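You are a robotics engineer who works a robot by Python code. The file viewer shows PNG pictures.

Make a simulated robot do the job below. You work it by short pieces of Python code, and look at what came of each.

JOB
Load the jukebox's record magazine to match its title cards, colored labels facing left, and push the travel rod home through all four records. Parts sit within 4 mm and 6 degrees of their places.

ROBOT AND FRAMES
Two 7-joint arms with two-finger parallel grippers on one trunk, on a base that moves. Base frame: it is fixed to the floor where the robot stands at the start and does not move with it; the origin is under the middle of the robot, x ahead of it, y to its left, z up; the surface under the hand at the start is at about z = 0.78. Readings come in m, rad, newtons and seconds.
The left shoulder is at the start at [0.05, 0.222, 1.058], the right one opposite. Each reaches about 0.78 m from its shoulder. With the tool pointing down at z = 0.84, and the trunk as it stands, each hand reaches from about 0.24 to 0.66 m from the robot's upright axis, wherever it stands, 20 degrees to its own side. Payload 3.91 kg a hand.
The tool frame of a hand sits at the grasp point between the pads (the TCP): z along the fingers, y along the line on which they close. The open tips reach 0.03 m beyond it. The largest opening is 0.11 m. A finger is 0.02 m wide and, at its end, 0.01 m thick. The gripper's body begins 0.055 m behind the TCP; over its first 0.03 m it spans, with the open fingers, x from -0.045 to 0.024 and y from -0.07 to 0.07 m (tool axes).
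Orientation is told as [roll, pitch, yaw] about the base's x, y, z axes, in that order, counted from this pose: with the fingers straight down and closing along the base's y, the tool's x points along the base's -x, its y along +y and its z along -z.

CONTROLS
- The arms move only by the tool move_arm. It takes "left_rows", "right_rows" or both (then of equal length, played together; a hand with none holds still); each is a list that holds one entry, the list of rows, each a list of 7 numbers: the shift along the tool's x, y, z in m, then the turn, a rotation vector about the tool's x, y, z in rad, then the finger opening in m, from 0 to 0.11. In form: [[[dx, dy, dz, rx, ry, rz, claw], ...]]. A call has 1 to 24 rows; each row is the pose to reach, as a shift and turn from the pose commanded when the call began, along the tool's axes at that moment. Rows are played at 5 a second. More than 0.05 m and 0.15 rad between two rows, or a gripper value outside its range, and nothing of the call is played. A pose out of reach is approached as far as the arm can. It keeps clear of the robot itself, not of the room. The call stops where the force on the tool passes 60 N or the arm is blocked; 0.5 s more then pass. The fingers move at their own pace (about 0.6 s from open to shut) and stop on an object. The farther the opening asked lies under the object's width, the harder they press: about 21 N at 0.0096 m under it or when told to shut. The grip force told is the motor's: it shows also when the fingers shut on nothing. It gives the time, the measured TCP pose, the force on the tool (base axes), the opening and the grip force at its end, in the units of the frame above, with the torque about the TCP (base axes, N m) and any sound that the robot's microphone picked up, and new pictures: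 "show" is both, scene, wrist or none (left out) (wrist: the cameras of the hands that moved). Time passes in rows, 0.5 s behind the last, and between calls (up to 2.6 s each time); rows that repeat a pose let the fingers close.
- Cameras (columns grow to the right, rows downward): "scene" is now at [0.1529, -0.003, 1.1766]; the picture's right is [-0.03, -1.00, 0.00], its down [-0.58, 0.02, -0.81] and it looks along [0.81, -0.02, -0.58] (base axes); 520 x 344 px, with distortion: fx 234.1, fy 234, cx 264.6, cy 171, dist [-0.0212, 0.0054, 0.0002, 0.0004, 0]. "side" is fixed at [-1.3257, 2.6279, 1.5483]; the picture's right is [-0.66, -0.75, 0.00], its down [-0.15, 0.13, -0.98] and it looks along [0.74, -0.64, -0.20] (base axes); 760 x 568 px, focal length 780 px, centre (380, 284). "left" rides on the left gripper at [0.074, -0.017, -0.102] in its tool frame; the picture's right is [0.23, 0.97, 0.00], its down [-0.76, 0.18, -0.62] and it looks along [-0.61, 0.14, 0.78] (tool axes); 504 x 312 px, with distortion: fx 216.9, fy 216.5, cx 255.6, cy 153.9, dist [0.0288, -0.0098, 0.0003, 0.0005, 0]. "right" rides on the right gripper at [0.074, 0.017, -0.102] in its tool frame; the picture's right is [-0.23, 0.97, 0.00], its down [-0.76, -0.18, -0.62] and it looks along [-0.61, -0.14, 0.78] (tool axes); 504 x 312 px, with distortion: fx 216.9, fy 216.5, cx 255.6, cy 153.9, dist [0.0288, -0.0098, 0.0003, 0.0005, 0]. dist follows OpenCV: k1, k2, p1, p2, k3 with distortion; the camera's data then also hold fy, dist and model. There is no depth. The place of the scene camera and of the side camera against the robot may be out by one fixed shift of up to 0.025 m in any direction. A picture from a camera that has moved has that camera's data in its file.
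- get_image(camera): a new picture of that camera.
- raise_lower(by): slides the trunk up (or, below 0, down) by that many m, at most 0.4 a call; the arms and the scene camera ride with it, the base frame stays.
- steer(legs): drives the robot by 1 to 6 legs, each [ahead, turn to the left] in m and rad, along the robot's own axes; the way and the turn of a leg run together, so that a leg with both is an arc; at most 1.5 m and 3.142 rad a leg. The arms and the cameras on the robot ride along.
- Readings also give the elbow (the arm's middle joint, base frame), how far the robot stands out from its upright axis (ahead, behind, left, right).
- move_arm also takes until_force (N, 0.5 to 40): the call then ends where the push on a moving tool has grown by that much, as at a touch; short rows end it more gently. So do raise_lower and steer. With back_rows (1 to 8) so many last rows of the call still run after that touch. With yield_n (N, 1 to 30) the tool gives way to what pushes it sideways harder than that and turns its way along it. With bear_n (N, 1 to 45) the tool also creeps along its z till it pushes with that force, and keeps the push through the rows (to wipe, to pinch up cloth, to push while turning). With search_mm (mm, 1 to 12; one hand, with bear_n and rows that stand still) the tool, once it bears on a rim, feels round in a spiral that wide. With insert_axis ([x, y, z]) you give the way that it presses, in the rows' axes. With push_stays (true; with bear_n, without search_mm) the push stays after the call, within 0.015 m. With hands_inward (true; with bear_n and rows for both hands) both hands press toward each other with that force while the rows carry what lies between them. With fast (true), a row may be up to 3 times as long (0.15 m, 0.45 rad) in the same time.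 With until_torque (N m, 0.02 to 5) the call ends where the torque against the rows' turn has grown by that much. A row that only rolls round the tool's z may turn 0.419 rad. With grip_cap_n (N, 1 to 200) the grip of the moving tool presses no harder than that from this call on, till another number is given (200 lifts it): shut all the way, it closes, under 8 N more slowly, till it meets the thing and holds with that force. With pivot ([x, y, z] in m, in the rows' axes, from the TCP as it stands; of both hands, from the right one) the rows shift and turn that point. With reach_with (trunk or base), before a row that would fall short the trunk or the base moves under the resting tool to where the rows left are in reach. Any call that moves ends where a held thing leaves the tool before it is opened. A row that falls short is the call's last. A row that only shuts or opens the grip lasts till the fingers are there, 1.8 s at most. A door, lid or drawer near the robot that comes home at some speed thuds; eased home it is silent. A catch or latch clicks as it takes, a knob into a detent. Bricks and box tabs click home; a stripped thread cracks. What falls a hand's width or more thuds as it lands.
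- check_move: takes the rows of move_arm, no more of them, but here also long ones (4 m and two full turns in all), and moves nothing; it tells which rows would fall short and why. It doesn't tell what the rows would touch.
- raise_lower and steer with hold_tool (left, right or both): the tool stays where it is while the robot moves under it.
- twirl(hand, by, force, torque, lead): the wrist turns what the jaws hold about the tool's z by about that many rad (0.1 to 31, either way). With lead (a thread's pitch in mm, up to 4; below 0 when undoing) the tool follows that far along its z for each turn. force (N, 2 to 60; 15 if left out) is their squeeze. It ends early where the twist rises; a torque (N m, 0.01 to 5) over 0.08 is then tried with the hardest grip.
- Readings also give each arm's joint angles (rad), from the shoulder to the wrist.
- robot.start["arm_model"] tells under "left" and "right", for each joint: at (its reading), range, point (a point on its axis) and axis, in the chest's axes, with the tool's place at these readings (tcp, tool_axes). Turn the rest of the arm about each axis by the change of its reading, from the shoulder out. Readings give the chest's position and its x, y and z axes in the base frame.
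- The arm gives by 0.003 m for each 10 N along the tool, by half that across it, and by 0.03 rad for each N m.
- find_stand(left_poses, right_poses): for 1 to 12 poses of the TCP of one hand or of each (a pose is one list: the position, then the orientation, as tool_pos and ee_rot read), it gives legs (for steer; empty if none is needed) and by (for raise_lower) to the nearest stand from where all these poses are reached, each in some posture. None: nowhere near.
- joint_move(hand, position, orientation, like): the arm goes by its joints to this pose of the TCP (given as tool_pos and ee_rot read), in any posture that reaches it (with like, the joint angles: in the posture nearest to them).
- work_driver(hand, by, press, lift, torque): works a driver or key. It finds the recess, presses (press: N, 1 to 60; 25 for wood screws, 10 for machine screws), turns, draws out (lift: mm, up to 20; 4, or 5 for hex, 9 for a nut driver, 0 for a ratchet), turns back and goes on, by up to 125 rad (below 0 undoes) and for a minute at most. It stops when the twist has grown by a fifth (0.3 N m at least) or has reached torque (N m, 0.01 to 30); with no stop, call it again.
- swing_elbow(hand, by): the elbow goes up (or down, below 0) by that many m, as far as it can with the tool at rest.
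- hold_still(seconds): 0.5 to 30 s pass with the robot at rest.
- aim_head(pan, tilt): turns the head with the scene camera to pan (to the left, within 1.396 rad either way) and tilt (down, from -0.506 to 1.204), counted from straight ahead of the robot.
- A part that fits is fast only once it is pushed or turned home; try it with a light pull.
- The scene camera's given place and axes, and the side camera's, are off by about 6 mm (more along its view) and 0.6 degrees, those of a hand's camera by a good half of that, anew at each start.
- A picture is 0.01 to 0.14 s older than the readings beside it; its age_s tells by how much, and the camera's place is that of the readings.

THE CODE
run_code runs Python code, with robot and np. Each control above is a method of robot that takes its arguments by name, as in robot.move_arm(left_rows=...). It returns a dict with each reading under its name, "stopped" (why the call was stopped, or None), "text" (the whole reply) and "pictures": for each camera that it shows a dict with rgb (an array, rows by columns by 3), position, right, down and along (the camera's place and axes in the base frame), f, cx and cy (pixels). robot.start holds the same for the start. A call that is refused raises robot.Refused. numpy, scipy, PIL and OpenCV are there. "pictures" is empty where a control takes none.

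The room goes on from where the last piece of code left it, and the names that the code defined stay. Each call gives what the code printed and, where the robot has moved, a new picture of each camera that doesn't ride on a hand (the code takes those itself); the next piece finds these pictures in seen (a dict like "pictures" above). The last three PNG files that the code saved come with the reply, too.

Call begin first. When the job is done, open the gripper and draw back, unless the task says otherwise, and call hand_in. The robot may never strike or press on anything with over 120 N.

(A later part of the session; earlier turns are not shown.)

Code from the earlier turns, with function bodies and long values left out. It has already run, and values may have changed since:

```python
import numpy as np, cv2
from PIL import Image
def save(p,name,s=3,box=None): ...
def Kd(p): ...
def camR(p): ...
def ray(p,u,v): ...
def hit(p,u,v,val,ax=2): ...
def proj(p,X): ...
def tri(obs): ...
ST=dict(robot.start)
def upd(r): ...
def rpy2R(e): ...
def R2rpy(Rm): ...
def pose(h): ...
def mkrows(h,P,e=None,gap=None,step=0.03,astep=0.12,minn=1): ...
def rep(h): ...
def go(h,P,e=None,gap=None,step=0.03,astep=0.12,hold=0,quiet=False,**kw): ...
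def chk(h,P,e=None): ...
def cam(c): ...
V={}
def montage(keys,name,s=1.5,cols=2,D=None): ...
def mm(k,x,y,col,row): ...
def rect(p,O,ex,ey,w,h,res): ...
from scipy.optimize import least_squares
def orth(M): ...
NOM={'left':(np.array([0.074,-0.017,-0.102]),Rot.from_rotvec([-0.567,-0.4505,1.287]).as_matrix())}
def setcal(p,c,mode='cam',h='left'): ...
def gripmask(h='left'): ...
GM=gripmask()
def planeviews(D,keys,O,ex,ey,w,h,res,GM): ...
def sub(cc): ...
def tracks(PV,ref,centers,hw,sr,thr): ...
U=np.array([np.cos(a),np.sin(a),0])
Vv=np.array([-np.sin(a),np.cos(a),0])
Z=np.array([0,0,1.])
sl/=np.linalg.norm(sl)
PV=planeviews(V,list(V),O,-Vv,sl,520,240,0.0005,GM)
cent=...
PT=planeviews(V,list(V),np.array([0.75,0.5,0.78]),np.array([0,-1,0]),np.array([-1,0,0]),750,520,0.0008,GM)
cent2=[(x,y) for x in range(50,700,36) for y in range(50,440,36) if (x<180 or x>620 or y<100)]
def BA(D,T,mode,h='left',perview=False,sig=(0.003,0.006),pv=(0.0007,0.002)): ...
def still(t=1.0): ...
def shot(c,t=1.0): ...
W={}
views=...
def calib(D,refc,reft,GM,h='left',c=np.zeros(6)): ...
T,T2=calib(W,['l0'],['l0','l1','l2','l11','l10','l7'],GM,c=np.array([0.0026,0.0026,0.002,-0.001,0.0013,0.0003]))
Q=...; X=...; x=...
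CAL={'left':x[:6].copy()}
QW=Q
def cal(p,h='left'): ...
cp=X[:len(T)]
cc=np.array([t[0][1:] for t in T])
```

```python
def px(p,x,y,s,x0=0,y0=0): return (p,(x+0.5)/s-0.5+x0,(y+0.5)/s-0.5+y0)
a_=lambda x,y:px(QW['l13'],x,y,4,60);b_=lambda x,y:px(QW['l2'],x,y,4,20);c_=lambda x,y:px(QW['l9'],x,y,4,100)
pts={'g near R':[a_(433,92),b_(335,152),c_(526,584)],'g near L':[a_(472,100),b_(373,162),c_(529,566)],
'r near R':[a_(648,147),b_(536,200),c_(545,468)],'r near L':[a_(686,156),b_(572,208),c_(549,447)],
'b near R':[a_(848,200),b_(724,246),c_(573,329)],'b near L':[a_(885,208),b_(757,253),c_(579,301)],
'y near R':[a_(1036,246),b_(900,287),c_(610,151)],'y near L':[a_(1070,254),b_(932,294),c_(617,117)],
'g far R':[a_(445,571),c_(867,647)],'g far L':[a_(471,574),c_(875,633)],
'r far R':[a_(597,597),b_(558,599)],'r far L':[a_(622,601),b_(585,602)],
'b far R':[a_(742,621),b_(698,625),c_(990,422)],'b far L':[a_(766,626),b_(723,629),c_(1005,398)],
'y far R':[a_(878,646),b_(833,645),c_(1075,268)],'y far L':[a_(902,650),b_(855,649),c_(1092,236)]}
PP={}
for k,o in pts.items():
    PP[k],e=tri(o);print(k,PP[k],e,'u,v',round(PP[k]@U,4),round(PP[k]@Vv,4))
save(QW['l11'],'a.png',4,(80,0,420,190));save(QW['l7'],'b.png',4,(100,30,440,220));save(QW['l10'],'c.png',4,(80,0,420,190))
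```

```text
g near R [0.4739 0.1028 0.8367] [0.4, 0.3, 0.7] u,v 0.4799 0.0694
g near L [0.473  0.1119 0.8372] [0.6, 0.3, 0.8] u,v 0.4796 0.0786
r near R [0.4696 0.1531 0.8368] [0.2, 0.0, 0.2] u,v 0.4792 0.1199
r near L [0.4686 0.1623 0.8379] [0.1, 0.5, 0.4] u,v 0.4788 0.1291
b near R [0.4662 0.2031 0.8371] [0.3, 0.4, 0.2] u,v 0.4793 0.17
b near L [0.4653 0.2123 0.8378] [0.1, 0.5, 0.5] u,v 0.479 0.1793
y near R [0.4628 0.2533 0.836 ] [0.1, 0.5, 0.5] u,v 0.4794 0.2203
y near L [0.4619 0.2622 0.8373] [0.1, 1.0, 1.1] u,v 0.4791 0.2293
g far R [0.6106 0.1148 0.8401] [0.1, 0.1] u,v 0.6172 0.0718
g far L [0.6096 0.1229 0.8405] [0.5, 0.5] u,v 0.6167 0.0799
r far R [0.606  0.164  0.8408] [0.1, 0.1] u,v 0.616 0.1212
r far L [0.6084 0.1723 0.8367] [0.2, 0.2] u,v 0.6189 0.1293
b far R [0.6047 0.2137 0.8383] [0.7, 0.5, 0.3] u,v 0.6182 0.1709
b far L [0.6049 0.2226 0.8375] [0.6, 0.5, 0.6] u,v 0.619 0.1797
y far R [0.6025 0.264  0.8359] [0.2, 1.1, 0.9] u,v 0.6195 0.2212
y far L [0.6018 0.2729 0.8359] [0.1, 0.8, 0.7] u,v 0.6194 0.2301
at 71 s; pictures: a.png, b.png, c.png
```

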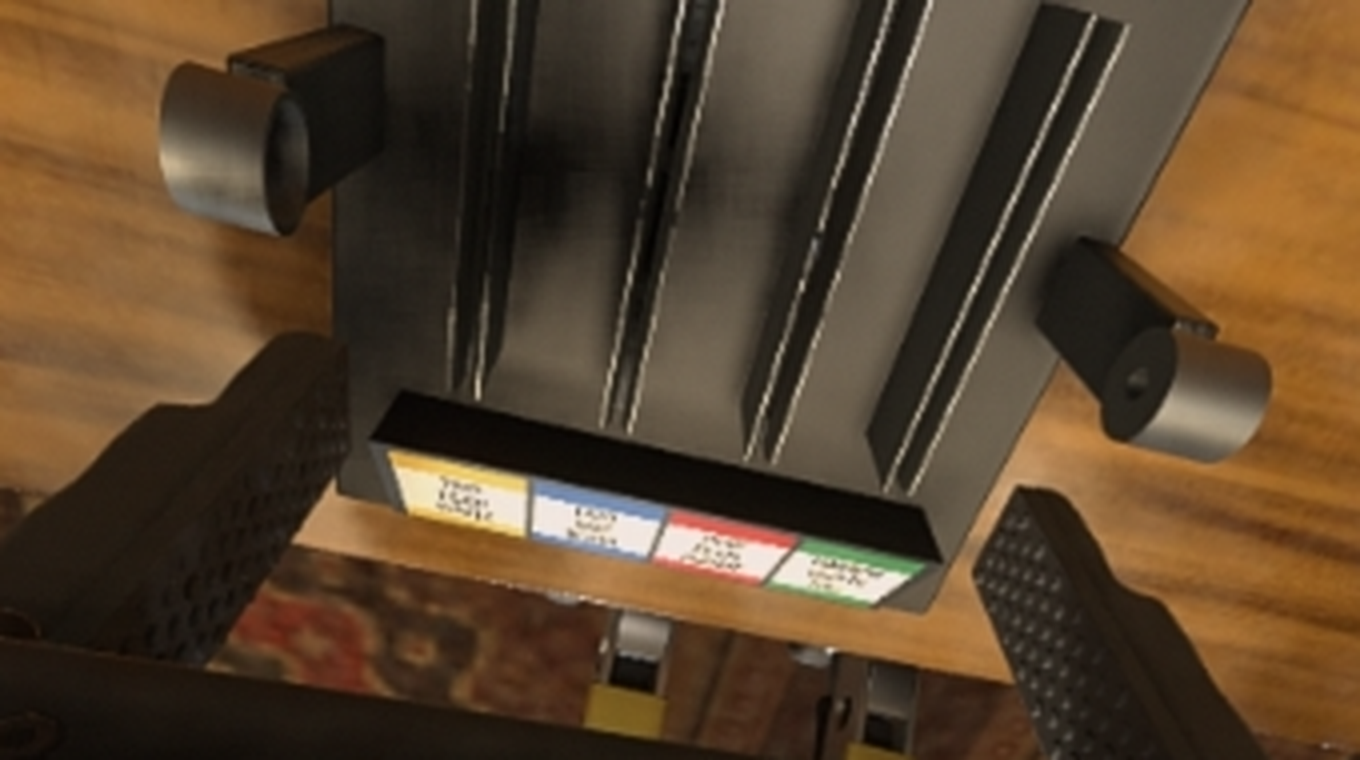

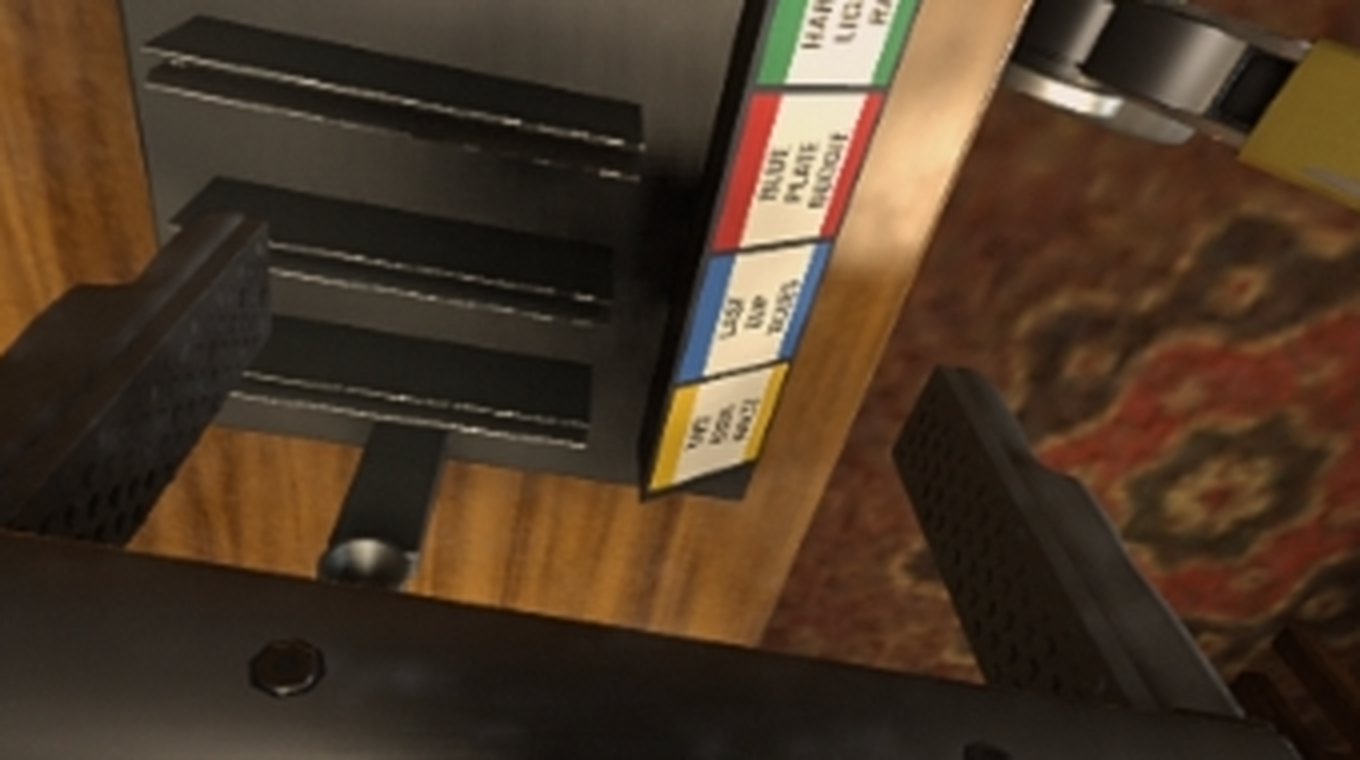

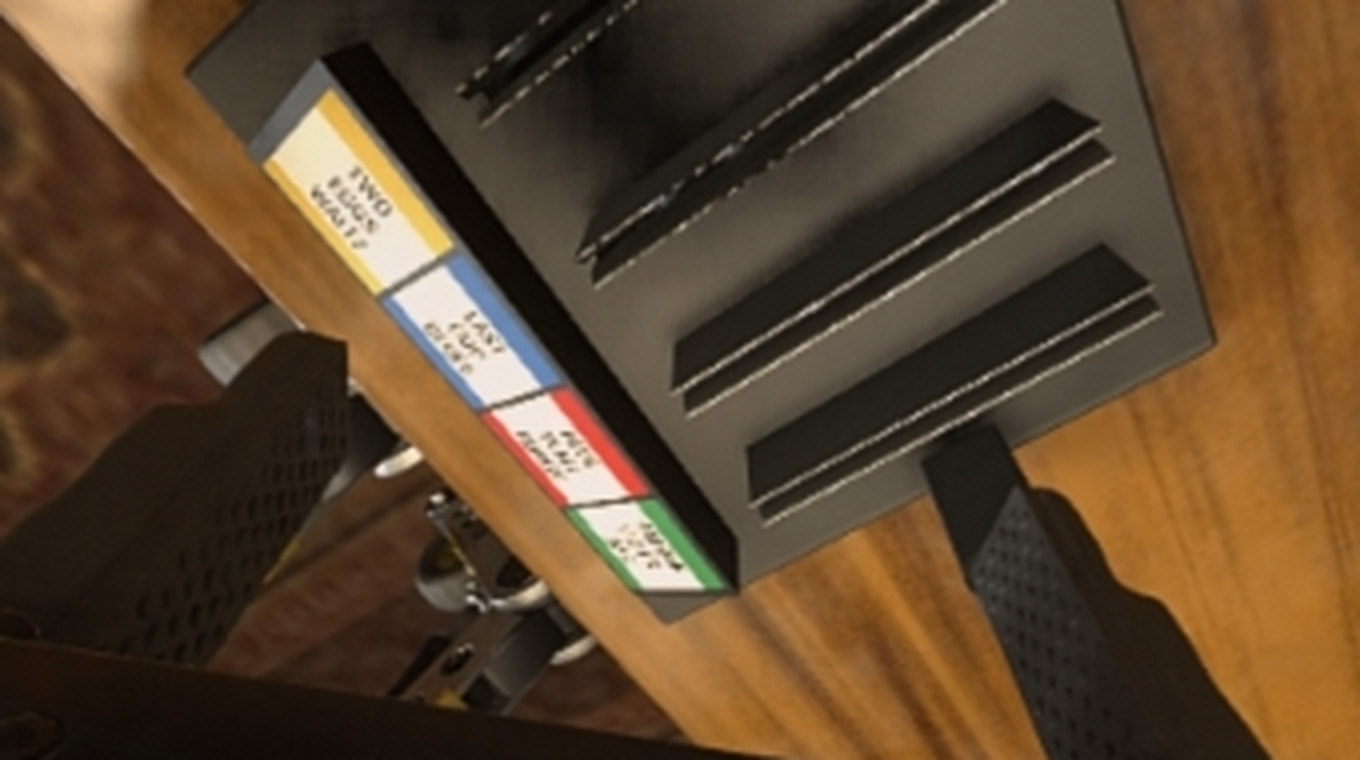

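```python
a=0.073;U=np.array([np.cos(a),np.sin(a),0]);Vv=np.array([-np.sin(a),np.cos(a),0])
d_=lambda x,y:px(QW['l11'],x,y,4,80)
H,e=tri([b_(185,454),d_(1136,383)]);print('hole',H,e)
for k in PP: PP[k]=np.array(PP[k])
near=np.mean([PP[k] for k in PP if 'near' in k],0);far=np.mean([PP[k] for k in PP if 'far' in k],0)
M=(near+far)/2;M[2]=0;print(M,near,far)
def T2B(u,v,z): return M+u*U+v*Vv+z*Z
def B2T(P): P=np.array(P)-M; return np.array([P@U,P@Vv,P[2]])
print('hole in mag',B2T(H))
for k in PP: print(k,B2T(PP[k]))
def overlay(p,curves,s=4,box=None,col=(0,255,255)):
    box=box or (0,0,p['rgb'].shape[1],p['rgb'].shape[0])
    im=np.array(Image.fromarray(p['rgb'][box[1]:box[3],box[0]:box[2]]).resize((int((box[2]-box[0])*s),int((box[3]-box[1])*s)),Image.LANCZOS))
    for c in curves:
        c=np.atleast_2d(c)
        if (((c-p['position'])@p['along'])<0.01).any(): continue
        uv=(proj(p,c)-np.array(box[:2])+0.5)*s-0.5
        if np.abs(uv).max()>2e4: continue
        if len(c)==1: cv2.drawMarker(im,tuple(np.round(uv[0]).astype(int)),col,cv2.MARKER_CROSS,9,1)
        else: cv2.polylines(im,[np.round(uv*16).astype(np.int32)],False,col,1,cv2.LINE_AA,4)
    return im
def circ(C,e1,e2,r,n=60): t=np.linspace(0,2*np.pi,n)[:,None];return C+r*(np.cos(t)*e1+np.sin(t)*e2)
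def line(A,B,n=12): return np.linspace(A,B,n)
h=B2T(H)
def magcurves():
    cs=[]
    for v in [-0.075,-0.025,0.025,0.075]:
        for s in(-1,1): cs.append(line(T2B(-0.07,v+s*0.0045,0.837),T2B(0.07,v+s*0.0045,0.837)))
    for v in [h[1],h[1]-0.022,-h[1],-h[1]+0.022]: cs.append(circ(T2B(h[0],v,h[2]),U,Z,0.013))
    return cs
Image.fromarray(overlay(QW['l2'],magcurves(),4,(20,0,360,190))).save('a.png')
Image.fromarray(overlay(QW['l11'],magcurves(),4,(80,0,420,190))).save('b.png')
```

```text
hole [0.5454 0.083  0.8853] [0.0, 0.0]
[0.5369 0.188  0.    ] [0.4677 0.1826 0.8371] [0.6061 0.1934 0.8382]
hole in mag [ 0.0008 -0.1053  0.8853]
g near R [-0.069  -0.0804  0.8367]
g near L [-0.0693 -0.0712  0.8372]
r near R [-0.0696 -0.0299  0.8368]
r near L [-0.0699 -0.0207  0.8379]
b near R [-0.0694  0.0202  0.8371]
b near L [-0.0696  0.0295  0.8378]
y near R [-0.0691  0.0705  0.836 ]
y near L [-0.0694  0.0795  0.8373]
g far R [ 0.0682 -0.0784  0.8401]
g far L [ 0.0678 -0.0703  0.8405]
r far R [ 0.0672 -0.029   0.8408]
r far L [ 0.0702 -0.0209  0.8367]
b far R [0.0695 0.0207 0.8383]
b far L [0.0704 0.0295 0.8375]
y far R [0.071  0.071  0.8359]
y far L [0.071  0.0799 0.8359]
at 71 s; pictures: a.png, b.png
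```

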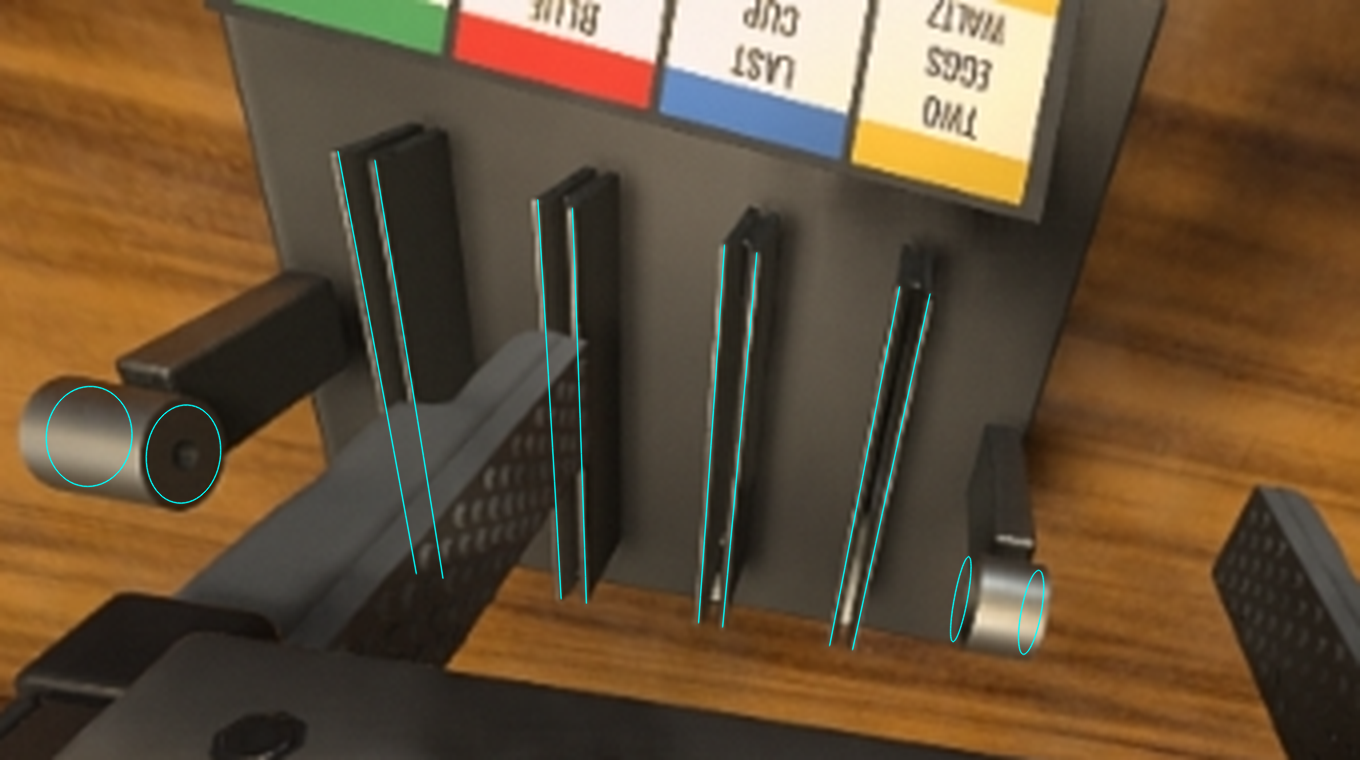

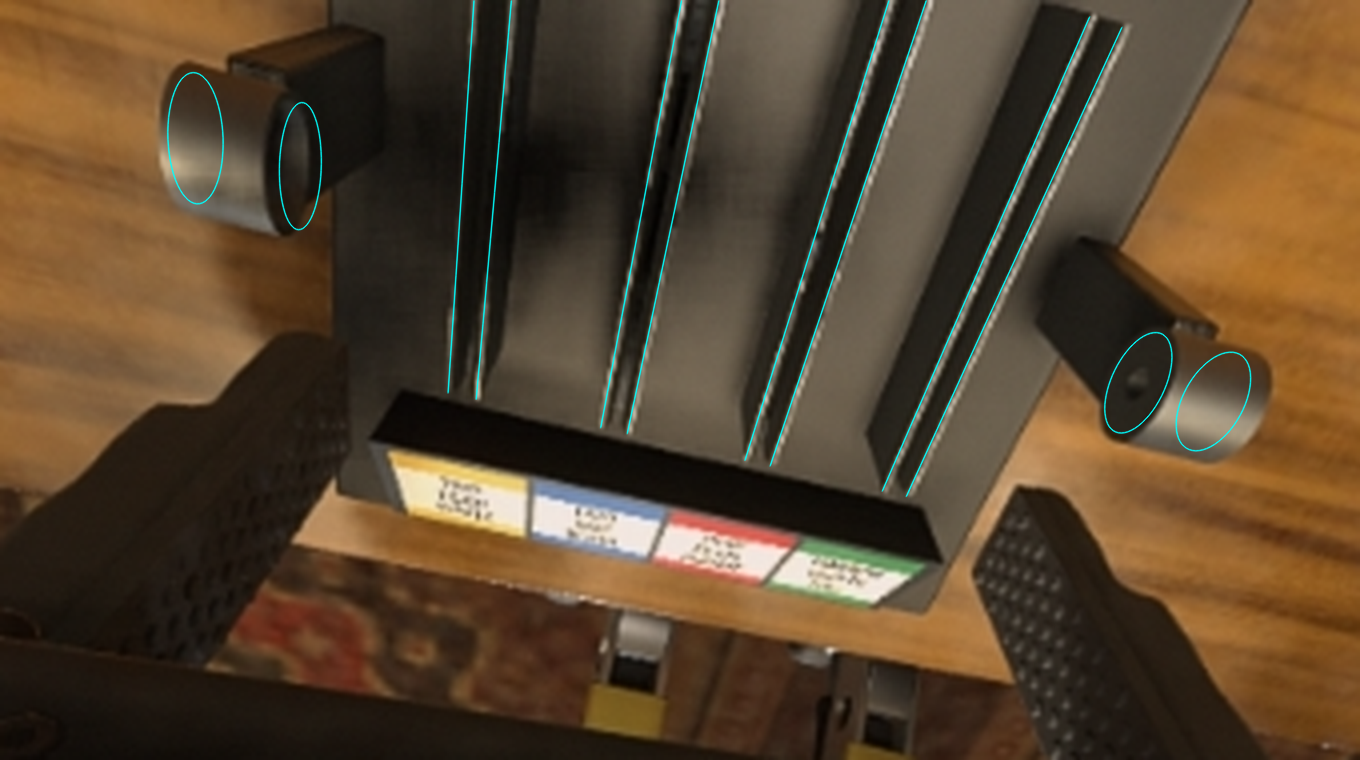

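```python
go('left',[0.42,0.22,1.02],[0,0,0])
r=upd(robot.raise_lower(by=0.1));print(r['text'])
def base_T():
    x,y,hd=ST['robot x, y, heading'];t=B2T([x,y,0]);return t[0],t[1],hd-a
def wrap(x): return (x+np.pi)%(2*np.pi)-np.pi
def drive_to(u,v,hd=0.0,back=False):
    u0,v0,h0=base_T();d=np.hypot(u-u0,v-v0);dr=np.arctan2(v-v0,u-u0)
    if back: dr=wrap(dr+np.pi);d=-d
    legs=[[0,float(wrap(dr-h0))],[float(d),0],[0,float(wrap(hd-dr))]]
    print(legs)
    r=upd(robot.steer(legs=legs));print(r['stopped'],base_T());return r
r=drive_to(-0.41,-0.03)
print(r['text'])
```

```text
left t 71.9 pos [0.4194 0.2204 1.0194] rot [-0.005 -0.005  0.001] F [0.4, -1.1, -1.4] T [0.03, 0.02, 0.0] gap 0.11 grip 0.1 stopped None {}
clock: 73.6
left_tool_pos: [0.4211, 0.2199, 1.1196]
left_ee_rot: [-0.005, -0.002, 0.001]
left_ft_force: [-0.2, -1.0, -0.5]
left_wrist_torque: [-0.02, 0.0, 0.01]
left_finger_gap: 0.11
left_grip_force: 0.0
left_joint angles: [2.047, 0.864, -1.682, 1.778, 1.927, -1.747, 0.93]
left_elbow: [0.2362, 0.437, 1.2537]
right_tool_pos: [0.3854, -0.12, 1.2014]
right_ee_rot: [0.001, 0.0, -0.006]
right_ft_force: [0.8, 1.0, 0.5]
right_wrist_torque: [-0.03, 0.02, -0.02]
right_finger_gap: 0.1102
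right_grip_force: 0.1
right_joint angles: [1.984, 0.557, -1.309, 1.676, -1.136, 1.984, -1.878]
right_elbow: [0.2876, -0.3649, 1.2692]
trunk travel left (down, up): [-0.4, 0.082]
robot x, y, heading: [-0.0011, -0.0005, -0.005]
stands out: [0.468, 0.293, 0.5, 0.43]
chest position: [0.0006, -0.0002, 1.1575]
chest axes: [[1.0, 0.0, -0.0002], [0.0, 1.0, 0.0], [0.0002, 0.0, 1.0]]
head pan, tilt: [-0.026, 0.62]
[[0, 0.7805677666281041], [0.18380998254027422, 0], [0, -0.7025677666281043]]
None (np.float64(-0.40734129858477186), np.float64(-0.028679733256813823), 0.0030000000000000027)
clock: 79.2
left_tool_pos: [0.5347, 0.3859, 1.1213]
left_ee_rot: [-0.006, 0.0, 0.08]
left_ft_force: [0.1, 1.0, 0.7]
left_wrist_torque: [0.0, 0.02, 0.01]
left_finger_gap: 0.11
left_grip_force: 0.1
left_joint angles: [2.046, 0.862, -1.679, 1.773, 1.929, -1.754, 0.929]
left_elbow: [0.3346, 0.5868, 1.2521]
right_tool_pos: [0.5259, 0.0421, 1.2013]
right_ee_rot: [0.001, -0.001, 0.076]
right_ft_force: [-1.2, 0.2, -0.3]
right_wrist_torque: [0.01, -0.02, -0.02]
right_finger_gap: 0.1102
right_grip_force: 0.1
right_joint angles: [1.984, 0.557, -1.307, 1.677, -1.136, 1.986, -1.878]
right_elbow: [0.4486, -0.2071, 1.2684]
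trunk travel left (down, up): [-0.399, 0.083]
robot x, y, heading: [0.1327, 0.1297, 0.076]
stands out: [0.468, 0.293, 0.5, 0.43]
chest position: [0.1328, 0.1318, 1.1574]
chest axes: [[0.9969, 0.0787, 0.0], [-0.0787, 0.9969, -0.0003], [0.0, 0.0003, 1.0]]
head pan, tilt: [-0.026, 0.62]
at 79 s; pictures: scene, side
```

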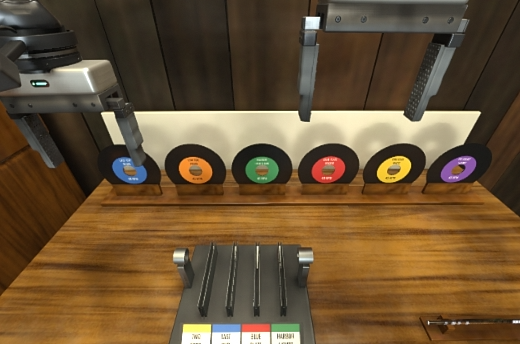

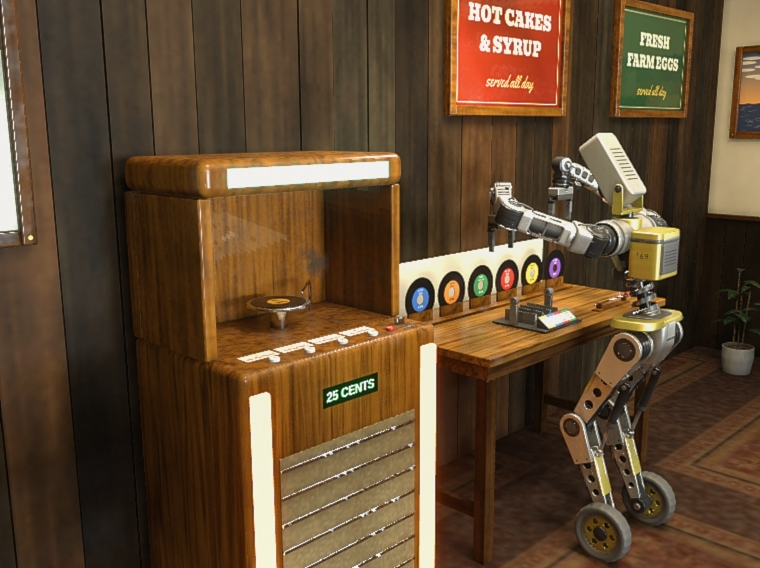

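```python
go('left',T2B(-0.04,0.07,0.99),[0,0,a]);p=cal(shot('left'))
Image.fromarray(overlay(p,magcurves(),4,(20,0,360,190))).save('a.png')
go('left',T2B(-0.02,0.27,1.1),[0,0,a])
NOM['right']=(np.array([0.074,0.017,-0.102]),orth(np.array([[-0.227,0.974,0],[-0.762,-0.178,-0.623],[-0.607,-0.142,0.782]]).T))
WR={}
views=[((-0.09,0,1.01),[0,0,0]),((-0.09,-0.06,0.99),[0,0,0]),((-0.09,0.05,0.99),[0,0,0]),((-0.05,0,0.98),[0,0.35,0]),((-0.08,0,0.99),[0.3,0,0]),((-0.08,0,0.99),[-0.3,0,0]),((-0.07,-0.01,0.99),[0,0,-0.8]),((-0.06,0.03,1.0),[0,0,-1.6]),((-0.07,-0.01,0.99),[0,0,0.8]),((-0.06,-0.04,1.0),[0,0,1.5]),((-0.03,-0.01,1.0),[0,0,2.3]),((0,0,1.0),[0,0,3.0]),((-0.05,-0.01,1.0),[0,0,1.5]),((-0.05,0,0.97),[0,0,0])]
for i,(P,e) in enumerate(views):
    P=T2B(*P);e=[e[0],e[1],e[2]+a]
    c=chk('right',P,e)
    if 'every row' not in c: print(i,c); continue
    r=go('right',P,e,quiet=True)
    if r['stopped']: break
    WR['r%d'%i]=shot('right',1.5)
montage(list(WR),'b.png',1,3,WR)
```

```text
left t 81.2 pos [0.4922 0.2545 0.9878] rot [0.003 0.003 0.075] F [0.3, 0.7, -0.6] T [0.01, 0.01, -0.02] gap 0.11 grip 0.1 stopped None {}
left t 84.3 pos [0.4973 0.4551 1.102 ] rot [-0.002  0.     0.073] F [-0.6, 0.9, -0.2] T [0.0, -0.01, 0.02] gap 0.11 grip 0.1 stopped None {}
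10 right hand would fall short: row 1, 2, 3, 4, 5, 6 (row 1: joint 7 at its end (1 is at the shoulder); short by 0.007 m and 0.14 rad; another posture of the arm reaches the last pose; with reach_with the robot looks for a place from which the rows are in reach)
11 right hand would fall short: row 1, 2, 3, 4, 5, 6, 7, 8, 9, 10, 11 (row 1: joint 7 at its end (1 is at the shoulder); short by 0.007 m and 0.14 rad; another posture of the arm reaches the last pose; with reach_with the robot looks for a place from which the rows are in reach)
12 right hand would fall short: row 1 (row 1: joint 7 at its end (1 is at the shoulder); short by 0.024 m and 0.017 rad; another posture of the arm reaches the last pose; with reach_with the robot looks for a place from which the rows are in reach)
at 122 s; pictures: scene, side, a.png, b.png
```

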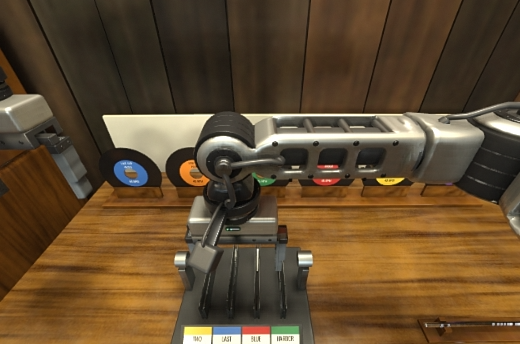

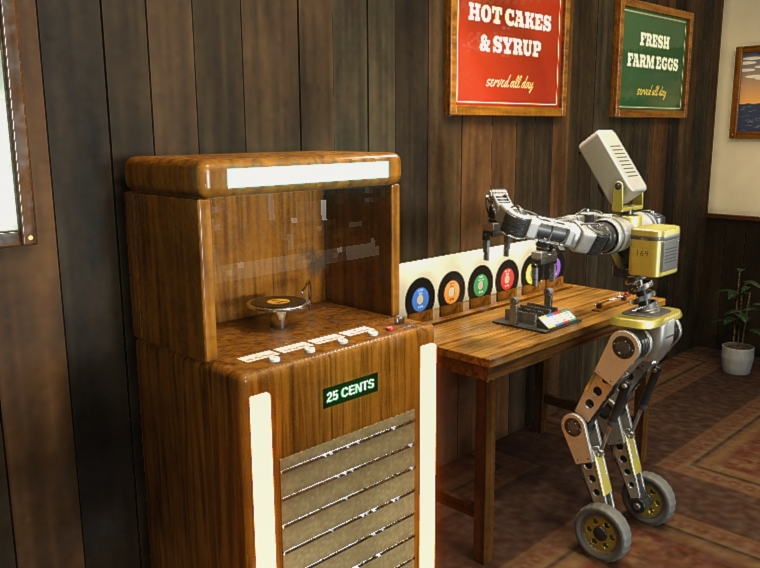

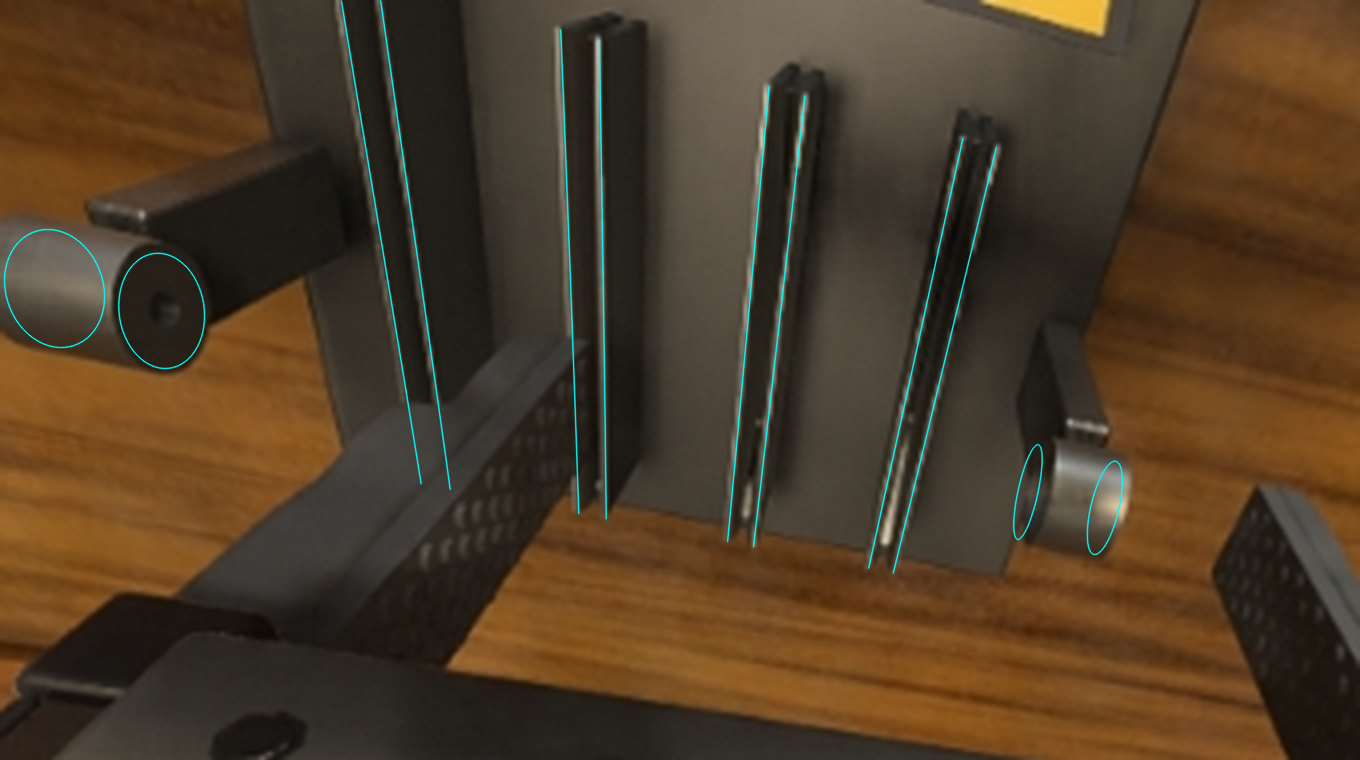

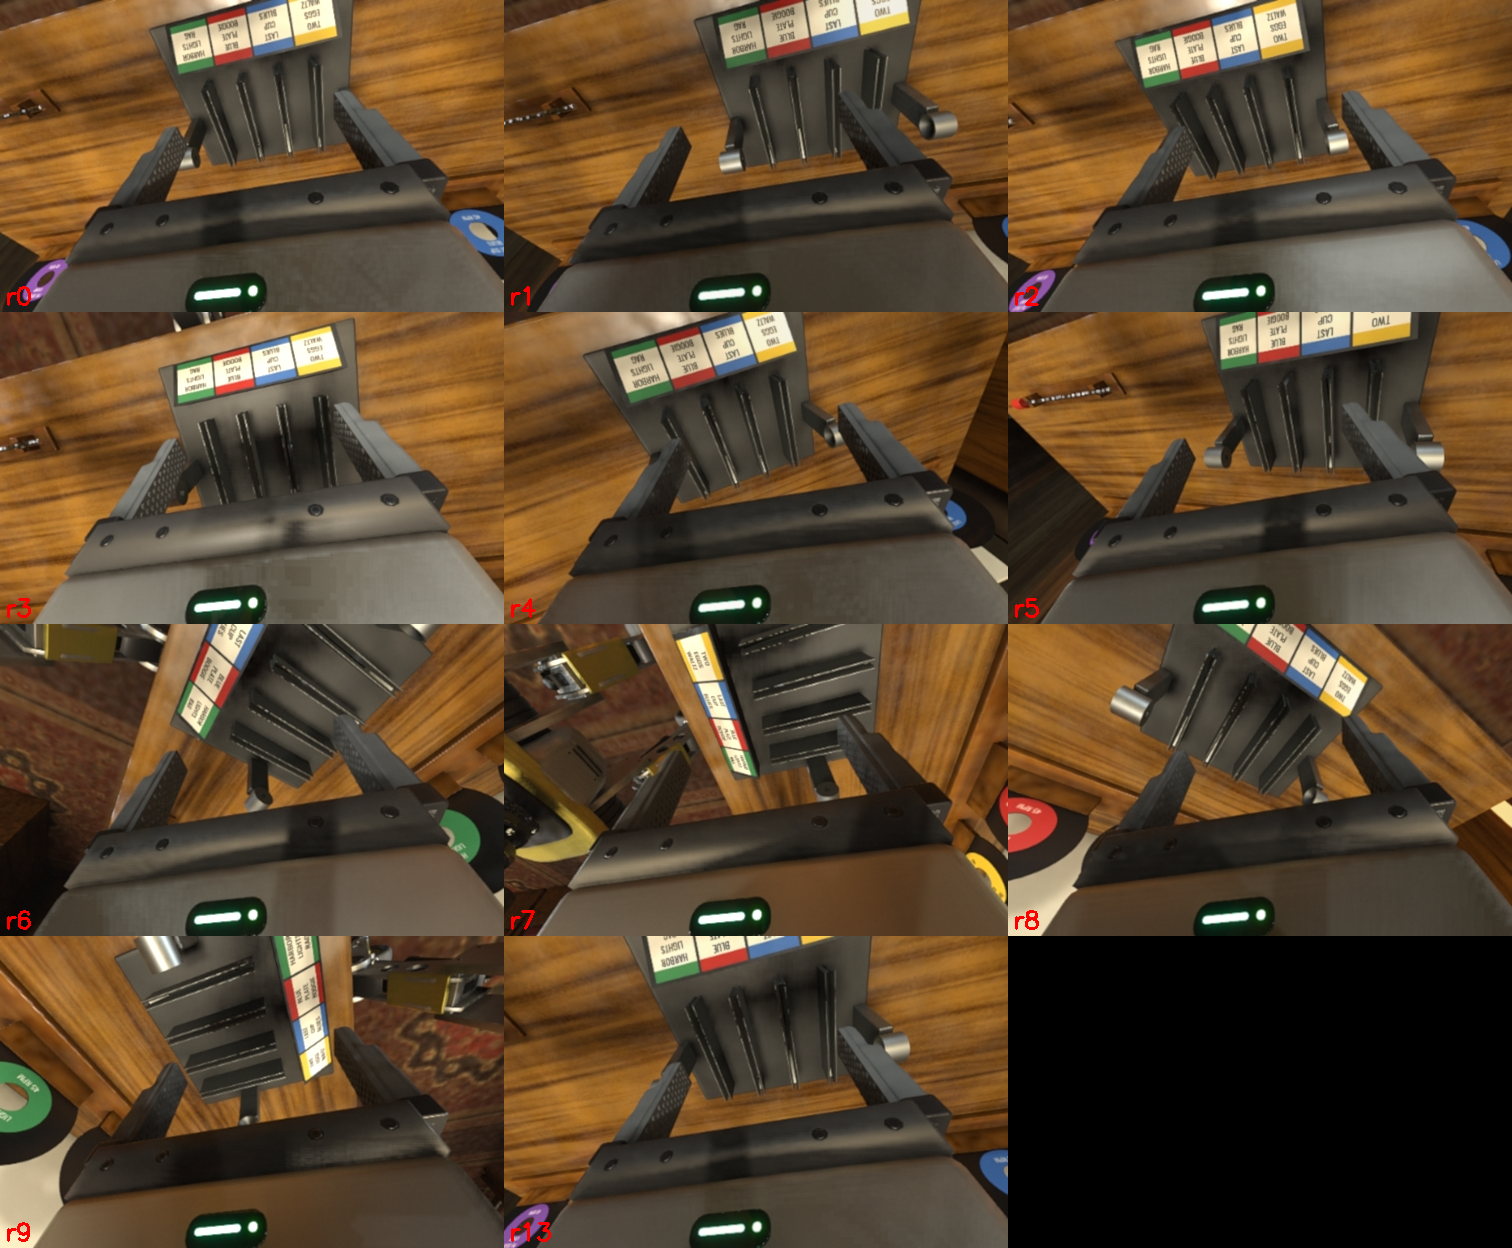

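```python
def gmR():
    m=np.zeros((312,504),np.uint8)
    poly=np.array([[30,312],[66,262],[95,208],[110,205],[140,156],[170,126],[180,126],[188,148],[168,202],[364,167],[333,118],[333,90],[352,88],[392,122],[412,158],[448,175],[450,220],[504,290],[504,312]])
    cv2.fillPoly(m,[poly],1);return cv2.dilate(m,np.ones((5,5)))
GMR=gmR()
def calib2(D,refc,reft,GM,h,c):
    Q={k:setcal(D[k],c,'tool',h) for k in D}
    PV=planeviews(Q,list(D),np.array([0.4311,0.279,0.8322])+0.034*Vv-0.03*sl,-Vv,sl,520,240,0.0005,GM)
    T=sum([tracks(PV,k,cent,18,16,0.8) for k in refc],[])
    PT=planeviews(Q,list(D),np.array([0.75,0.5,0.779]),np.array([0,-1,0]),np.array([-1,0,0]),750,520,0.0008,GM)
    for k in PT:
        g=PT[k][0]; PT[k]=(cv2.GaussianBlur(g,(0,0),1.0)-cv2.GaussianBlur(g,(0,0),6),)+PT[k][1:]
    return T,sum([tracks(PT,k,cent2,24,12,0.75) for k in reft],[])
c=np.zeros(6)
for it in range(2):
    T,T2=calib2(WR,['r3'],['r0','r1','r2','r8','r6'],GMR,'right',c)
    print(len(T),len(T2))
    x,X,QR=BA(WR,T+T2,'tool','right',perview=True);c=x[:6]
    print('table z',np.median(X[len(T):,2]));
print(x[6:].reshape(-1,6)*1000)
CAL['right']=c.copy()
Image.fromarray(overlay(QR['r1'],magcurves(),4,(140,0,480,190))).save('a.png')
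Image.fromarray(overlay(QR['r8'],magcurves(),4,(80,0,420,190))).save('b.png')
Image.fromarray(overlay(QR['r7'],magcurves(),4,(120,0,460,190))).save('c.png')
```

```text
30 104
tool True cal [ 0.0022 -0.     -0.0046  0.0016 -0.0025 -0.    ] med err 0.07334020766062901 rms 0.26263363781657467
table z 0.7820064227136214
30 107
tool True cal [ 0.0021 -0.0002 -0.0042  0.0013 -0.0021 -0.0001] med err 0.07829710850584995 rms 0.18295216234493106
table z 0.7828325724264933
[[-0.4764  0.2437  1.4012 -2.7571 -1.9626  0.2757]
 [-0.0346 -0.6159  0.5099  0.4537  0.9933  2.2104]
 [ 0.3004 -0.5303 -0.0531  1.0065  1.03   -1.4759]
 [ 0.1002  0.5133 -0.1801 -0.6163 -1.1801  0.0213]
 [-0.527   0.0313 -0.5377  0.2769 -0.694  -0.2741]
 [ 0.035   0.3265 -0.1672  0.6272  0.5476 -1.8506]
 [ 0.5802 -0.9114 -0.5939  0.7577  1.3354 -0.4526]
 [-0.0556 -0.3849  0.0055  0.2082 -1.5346  0.021 ]
 [ 0.1329  1.0914 -0.057  -0.4855  0.8903  0.2767]
 [ 0.5015  0.3061  0.6775 -0.9094  0.314   1.9535]
 [-0.4824 -0.0748 -0.3845  0.5315 -0.5091 -0.2275]]
at 122 s; pictures: a.png, b.png, c.png
```

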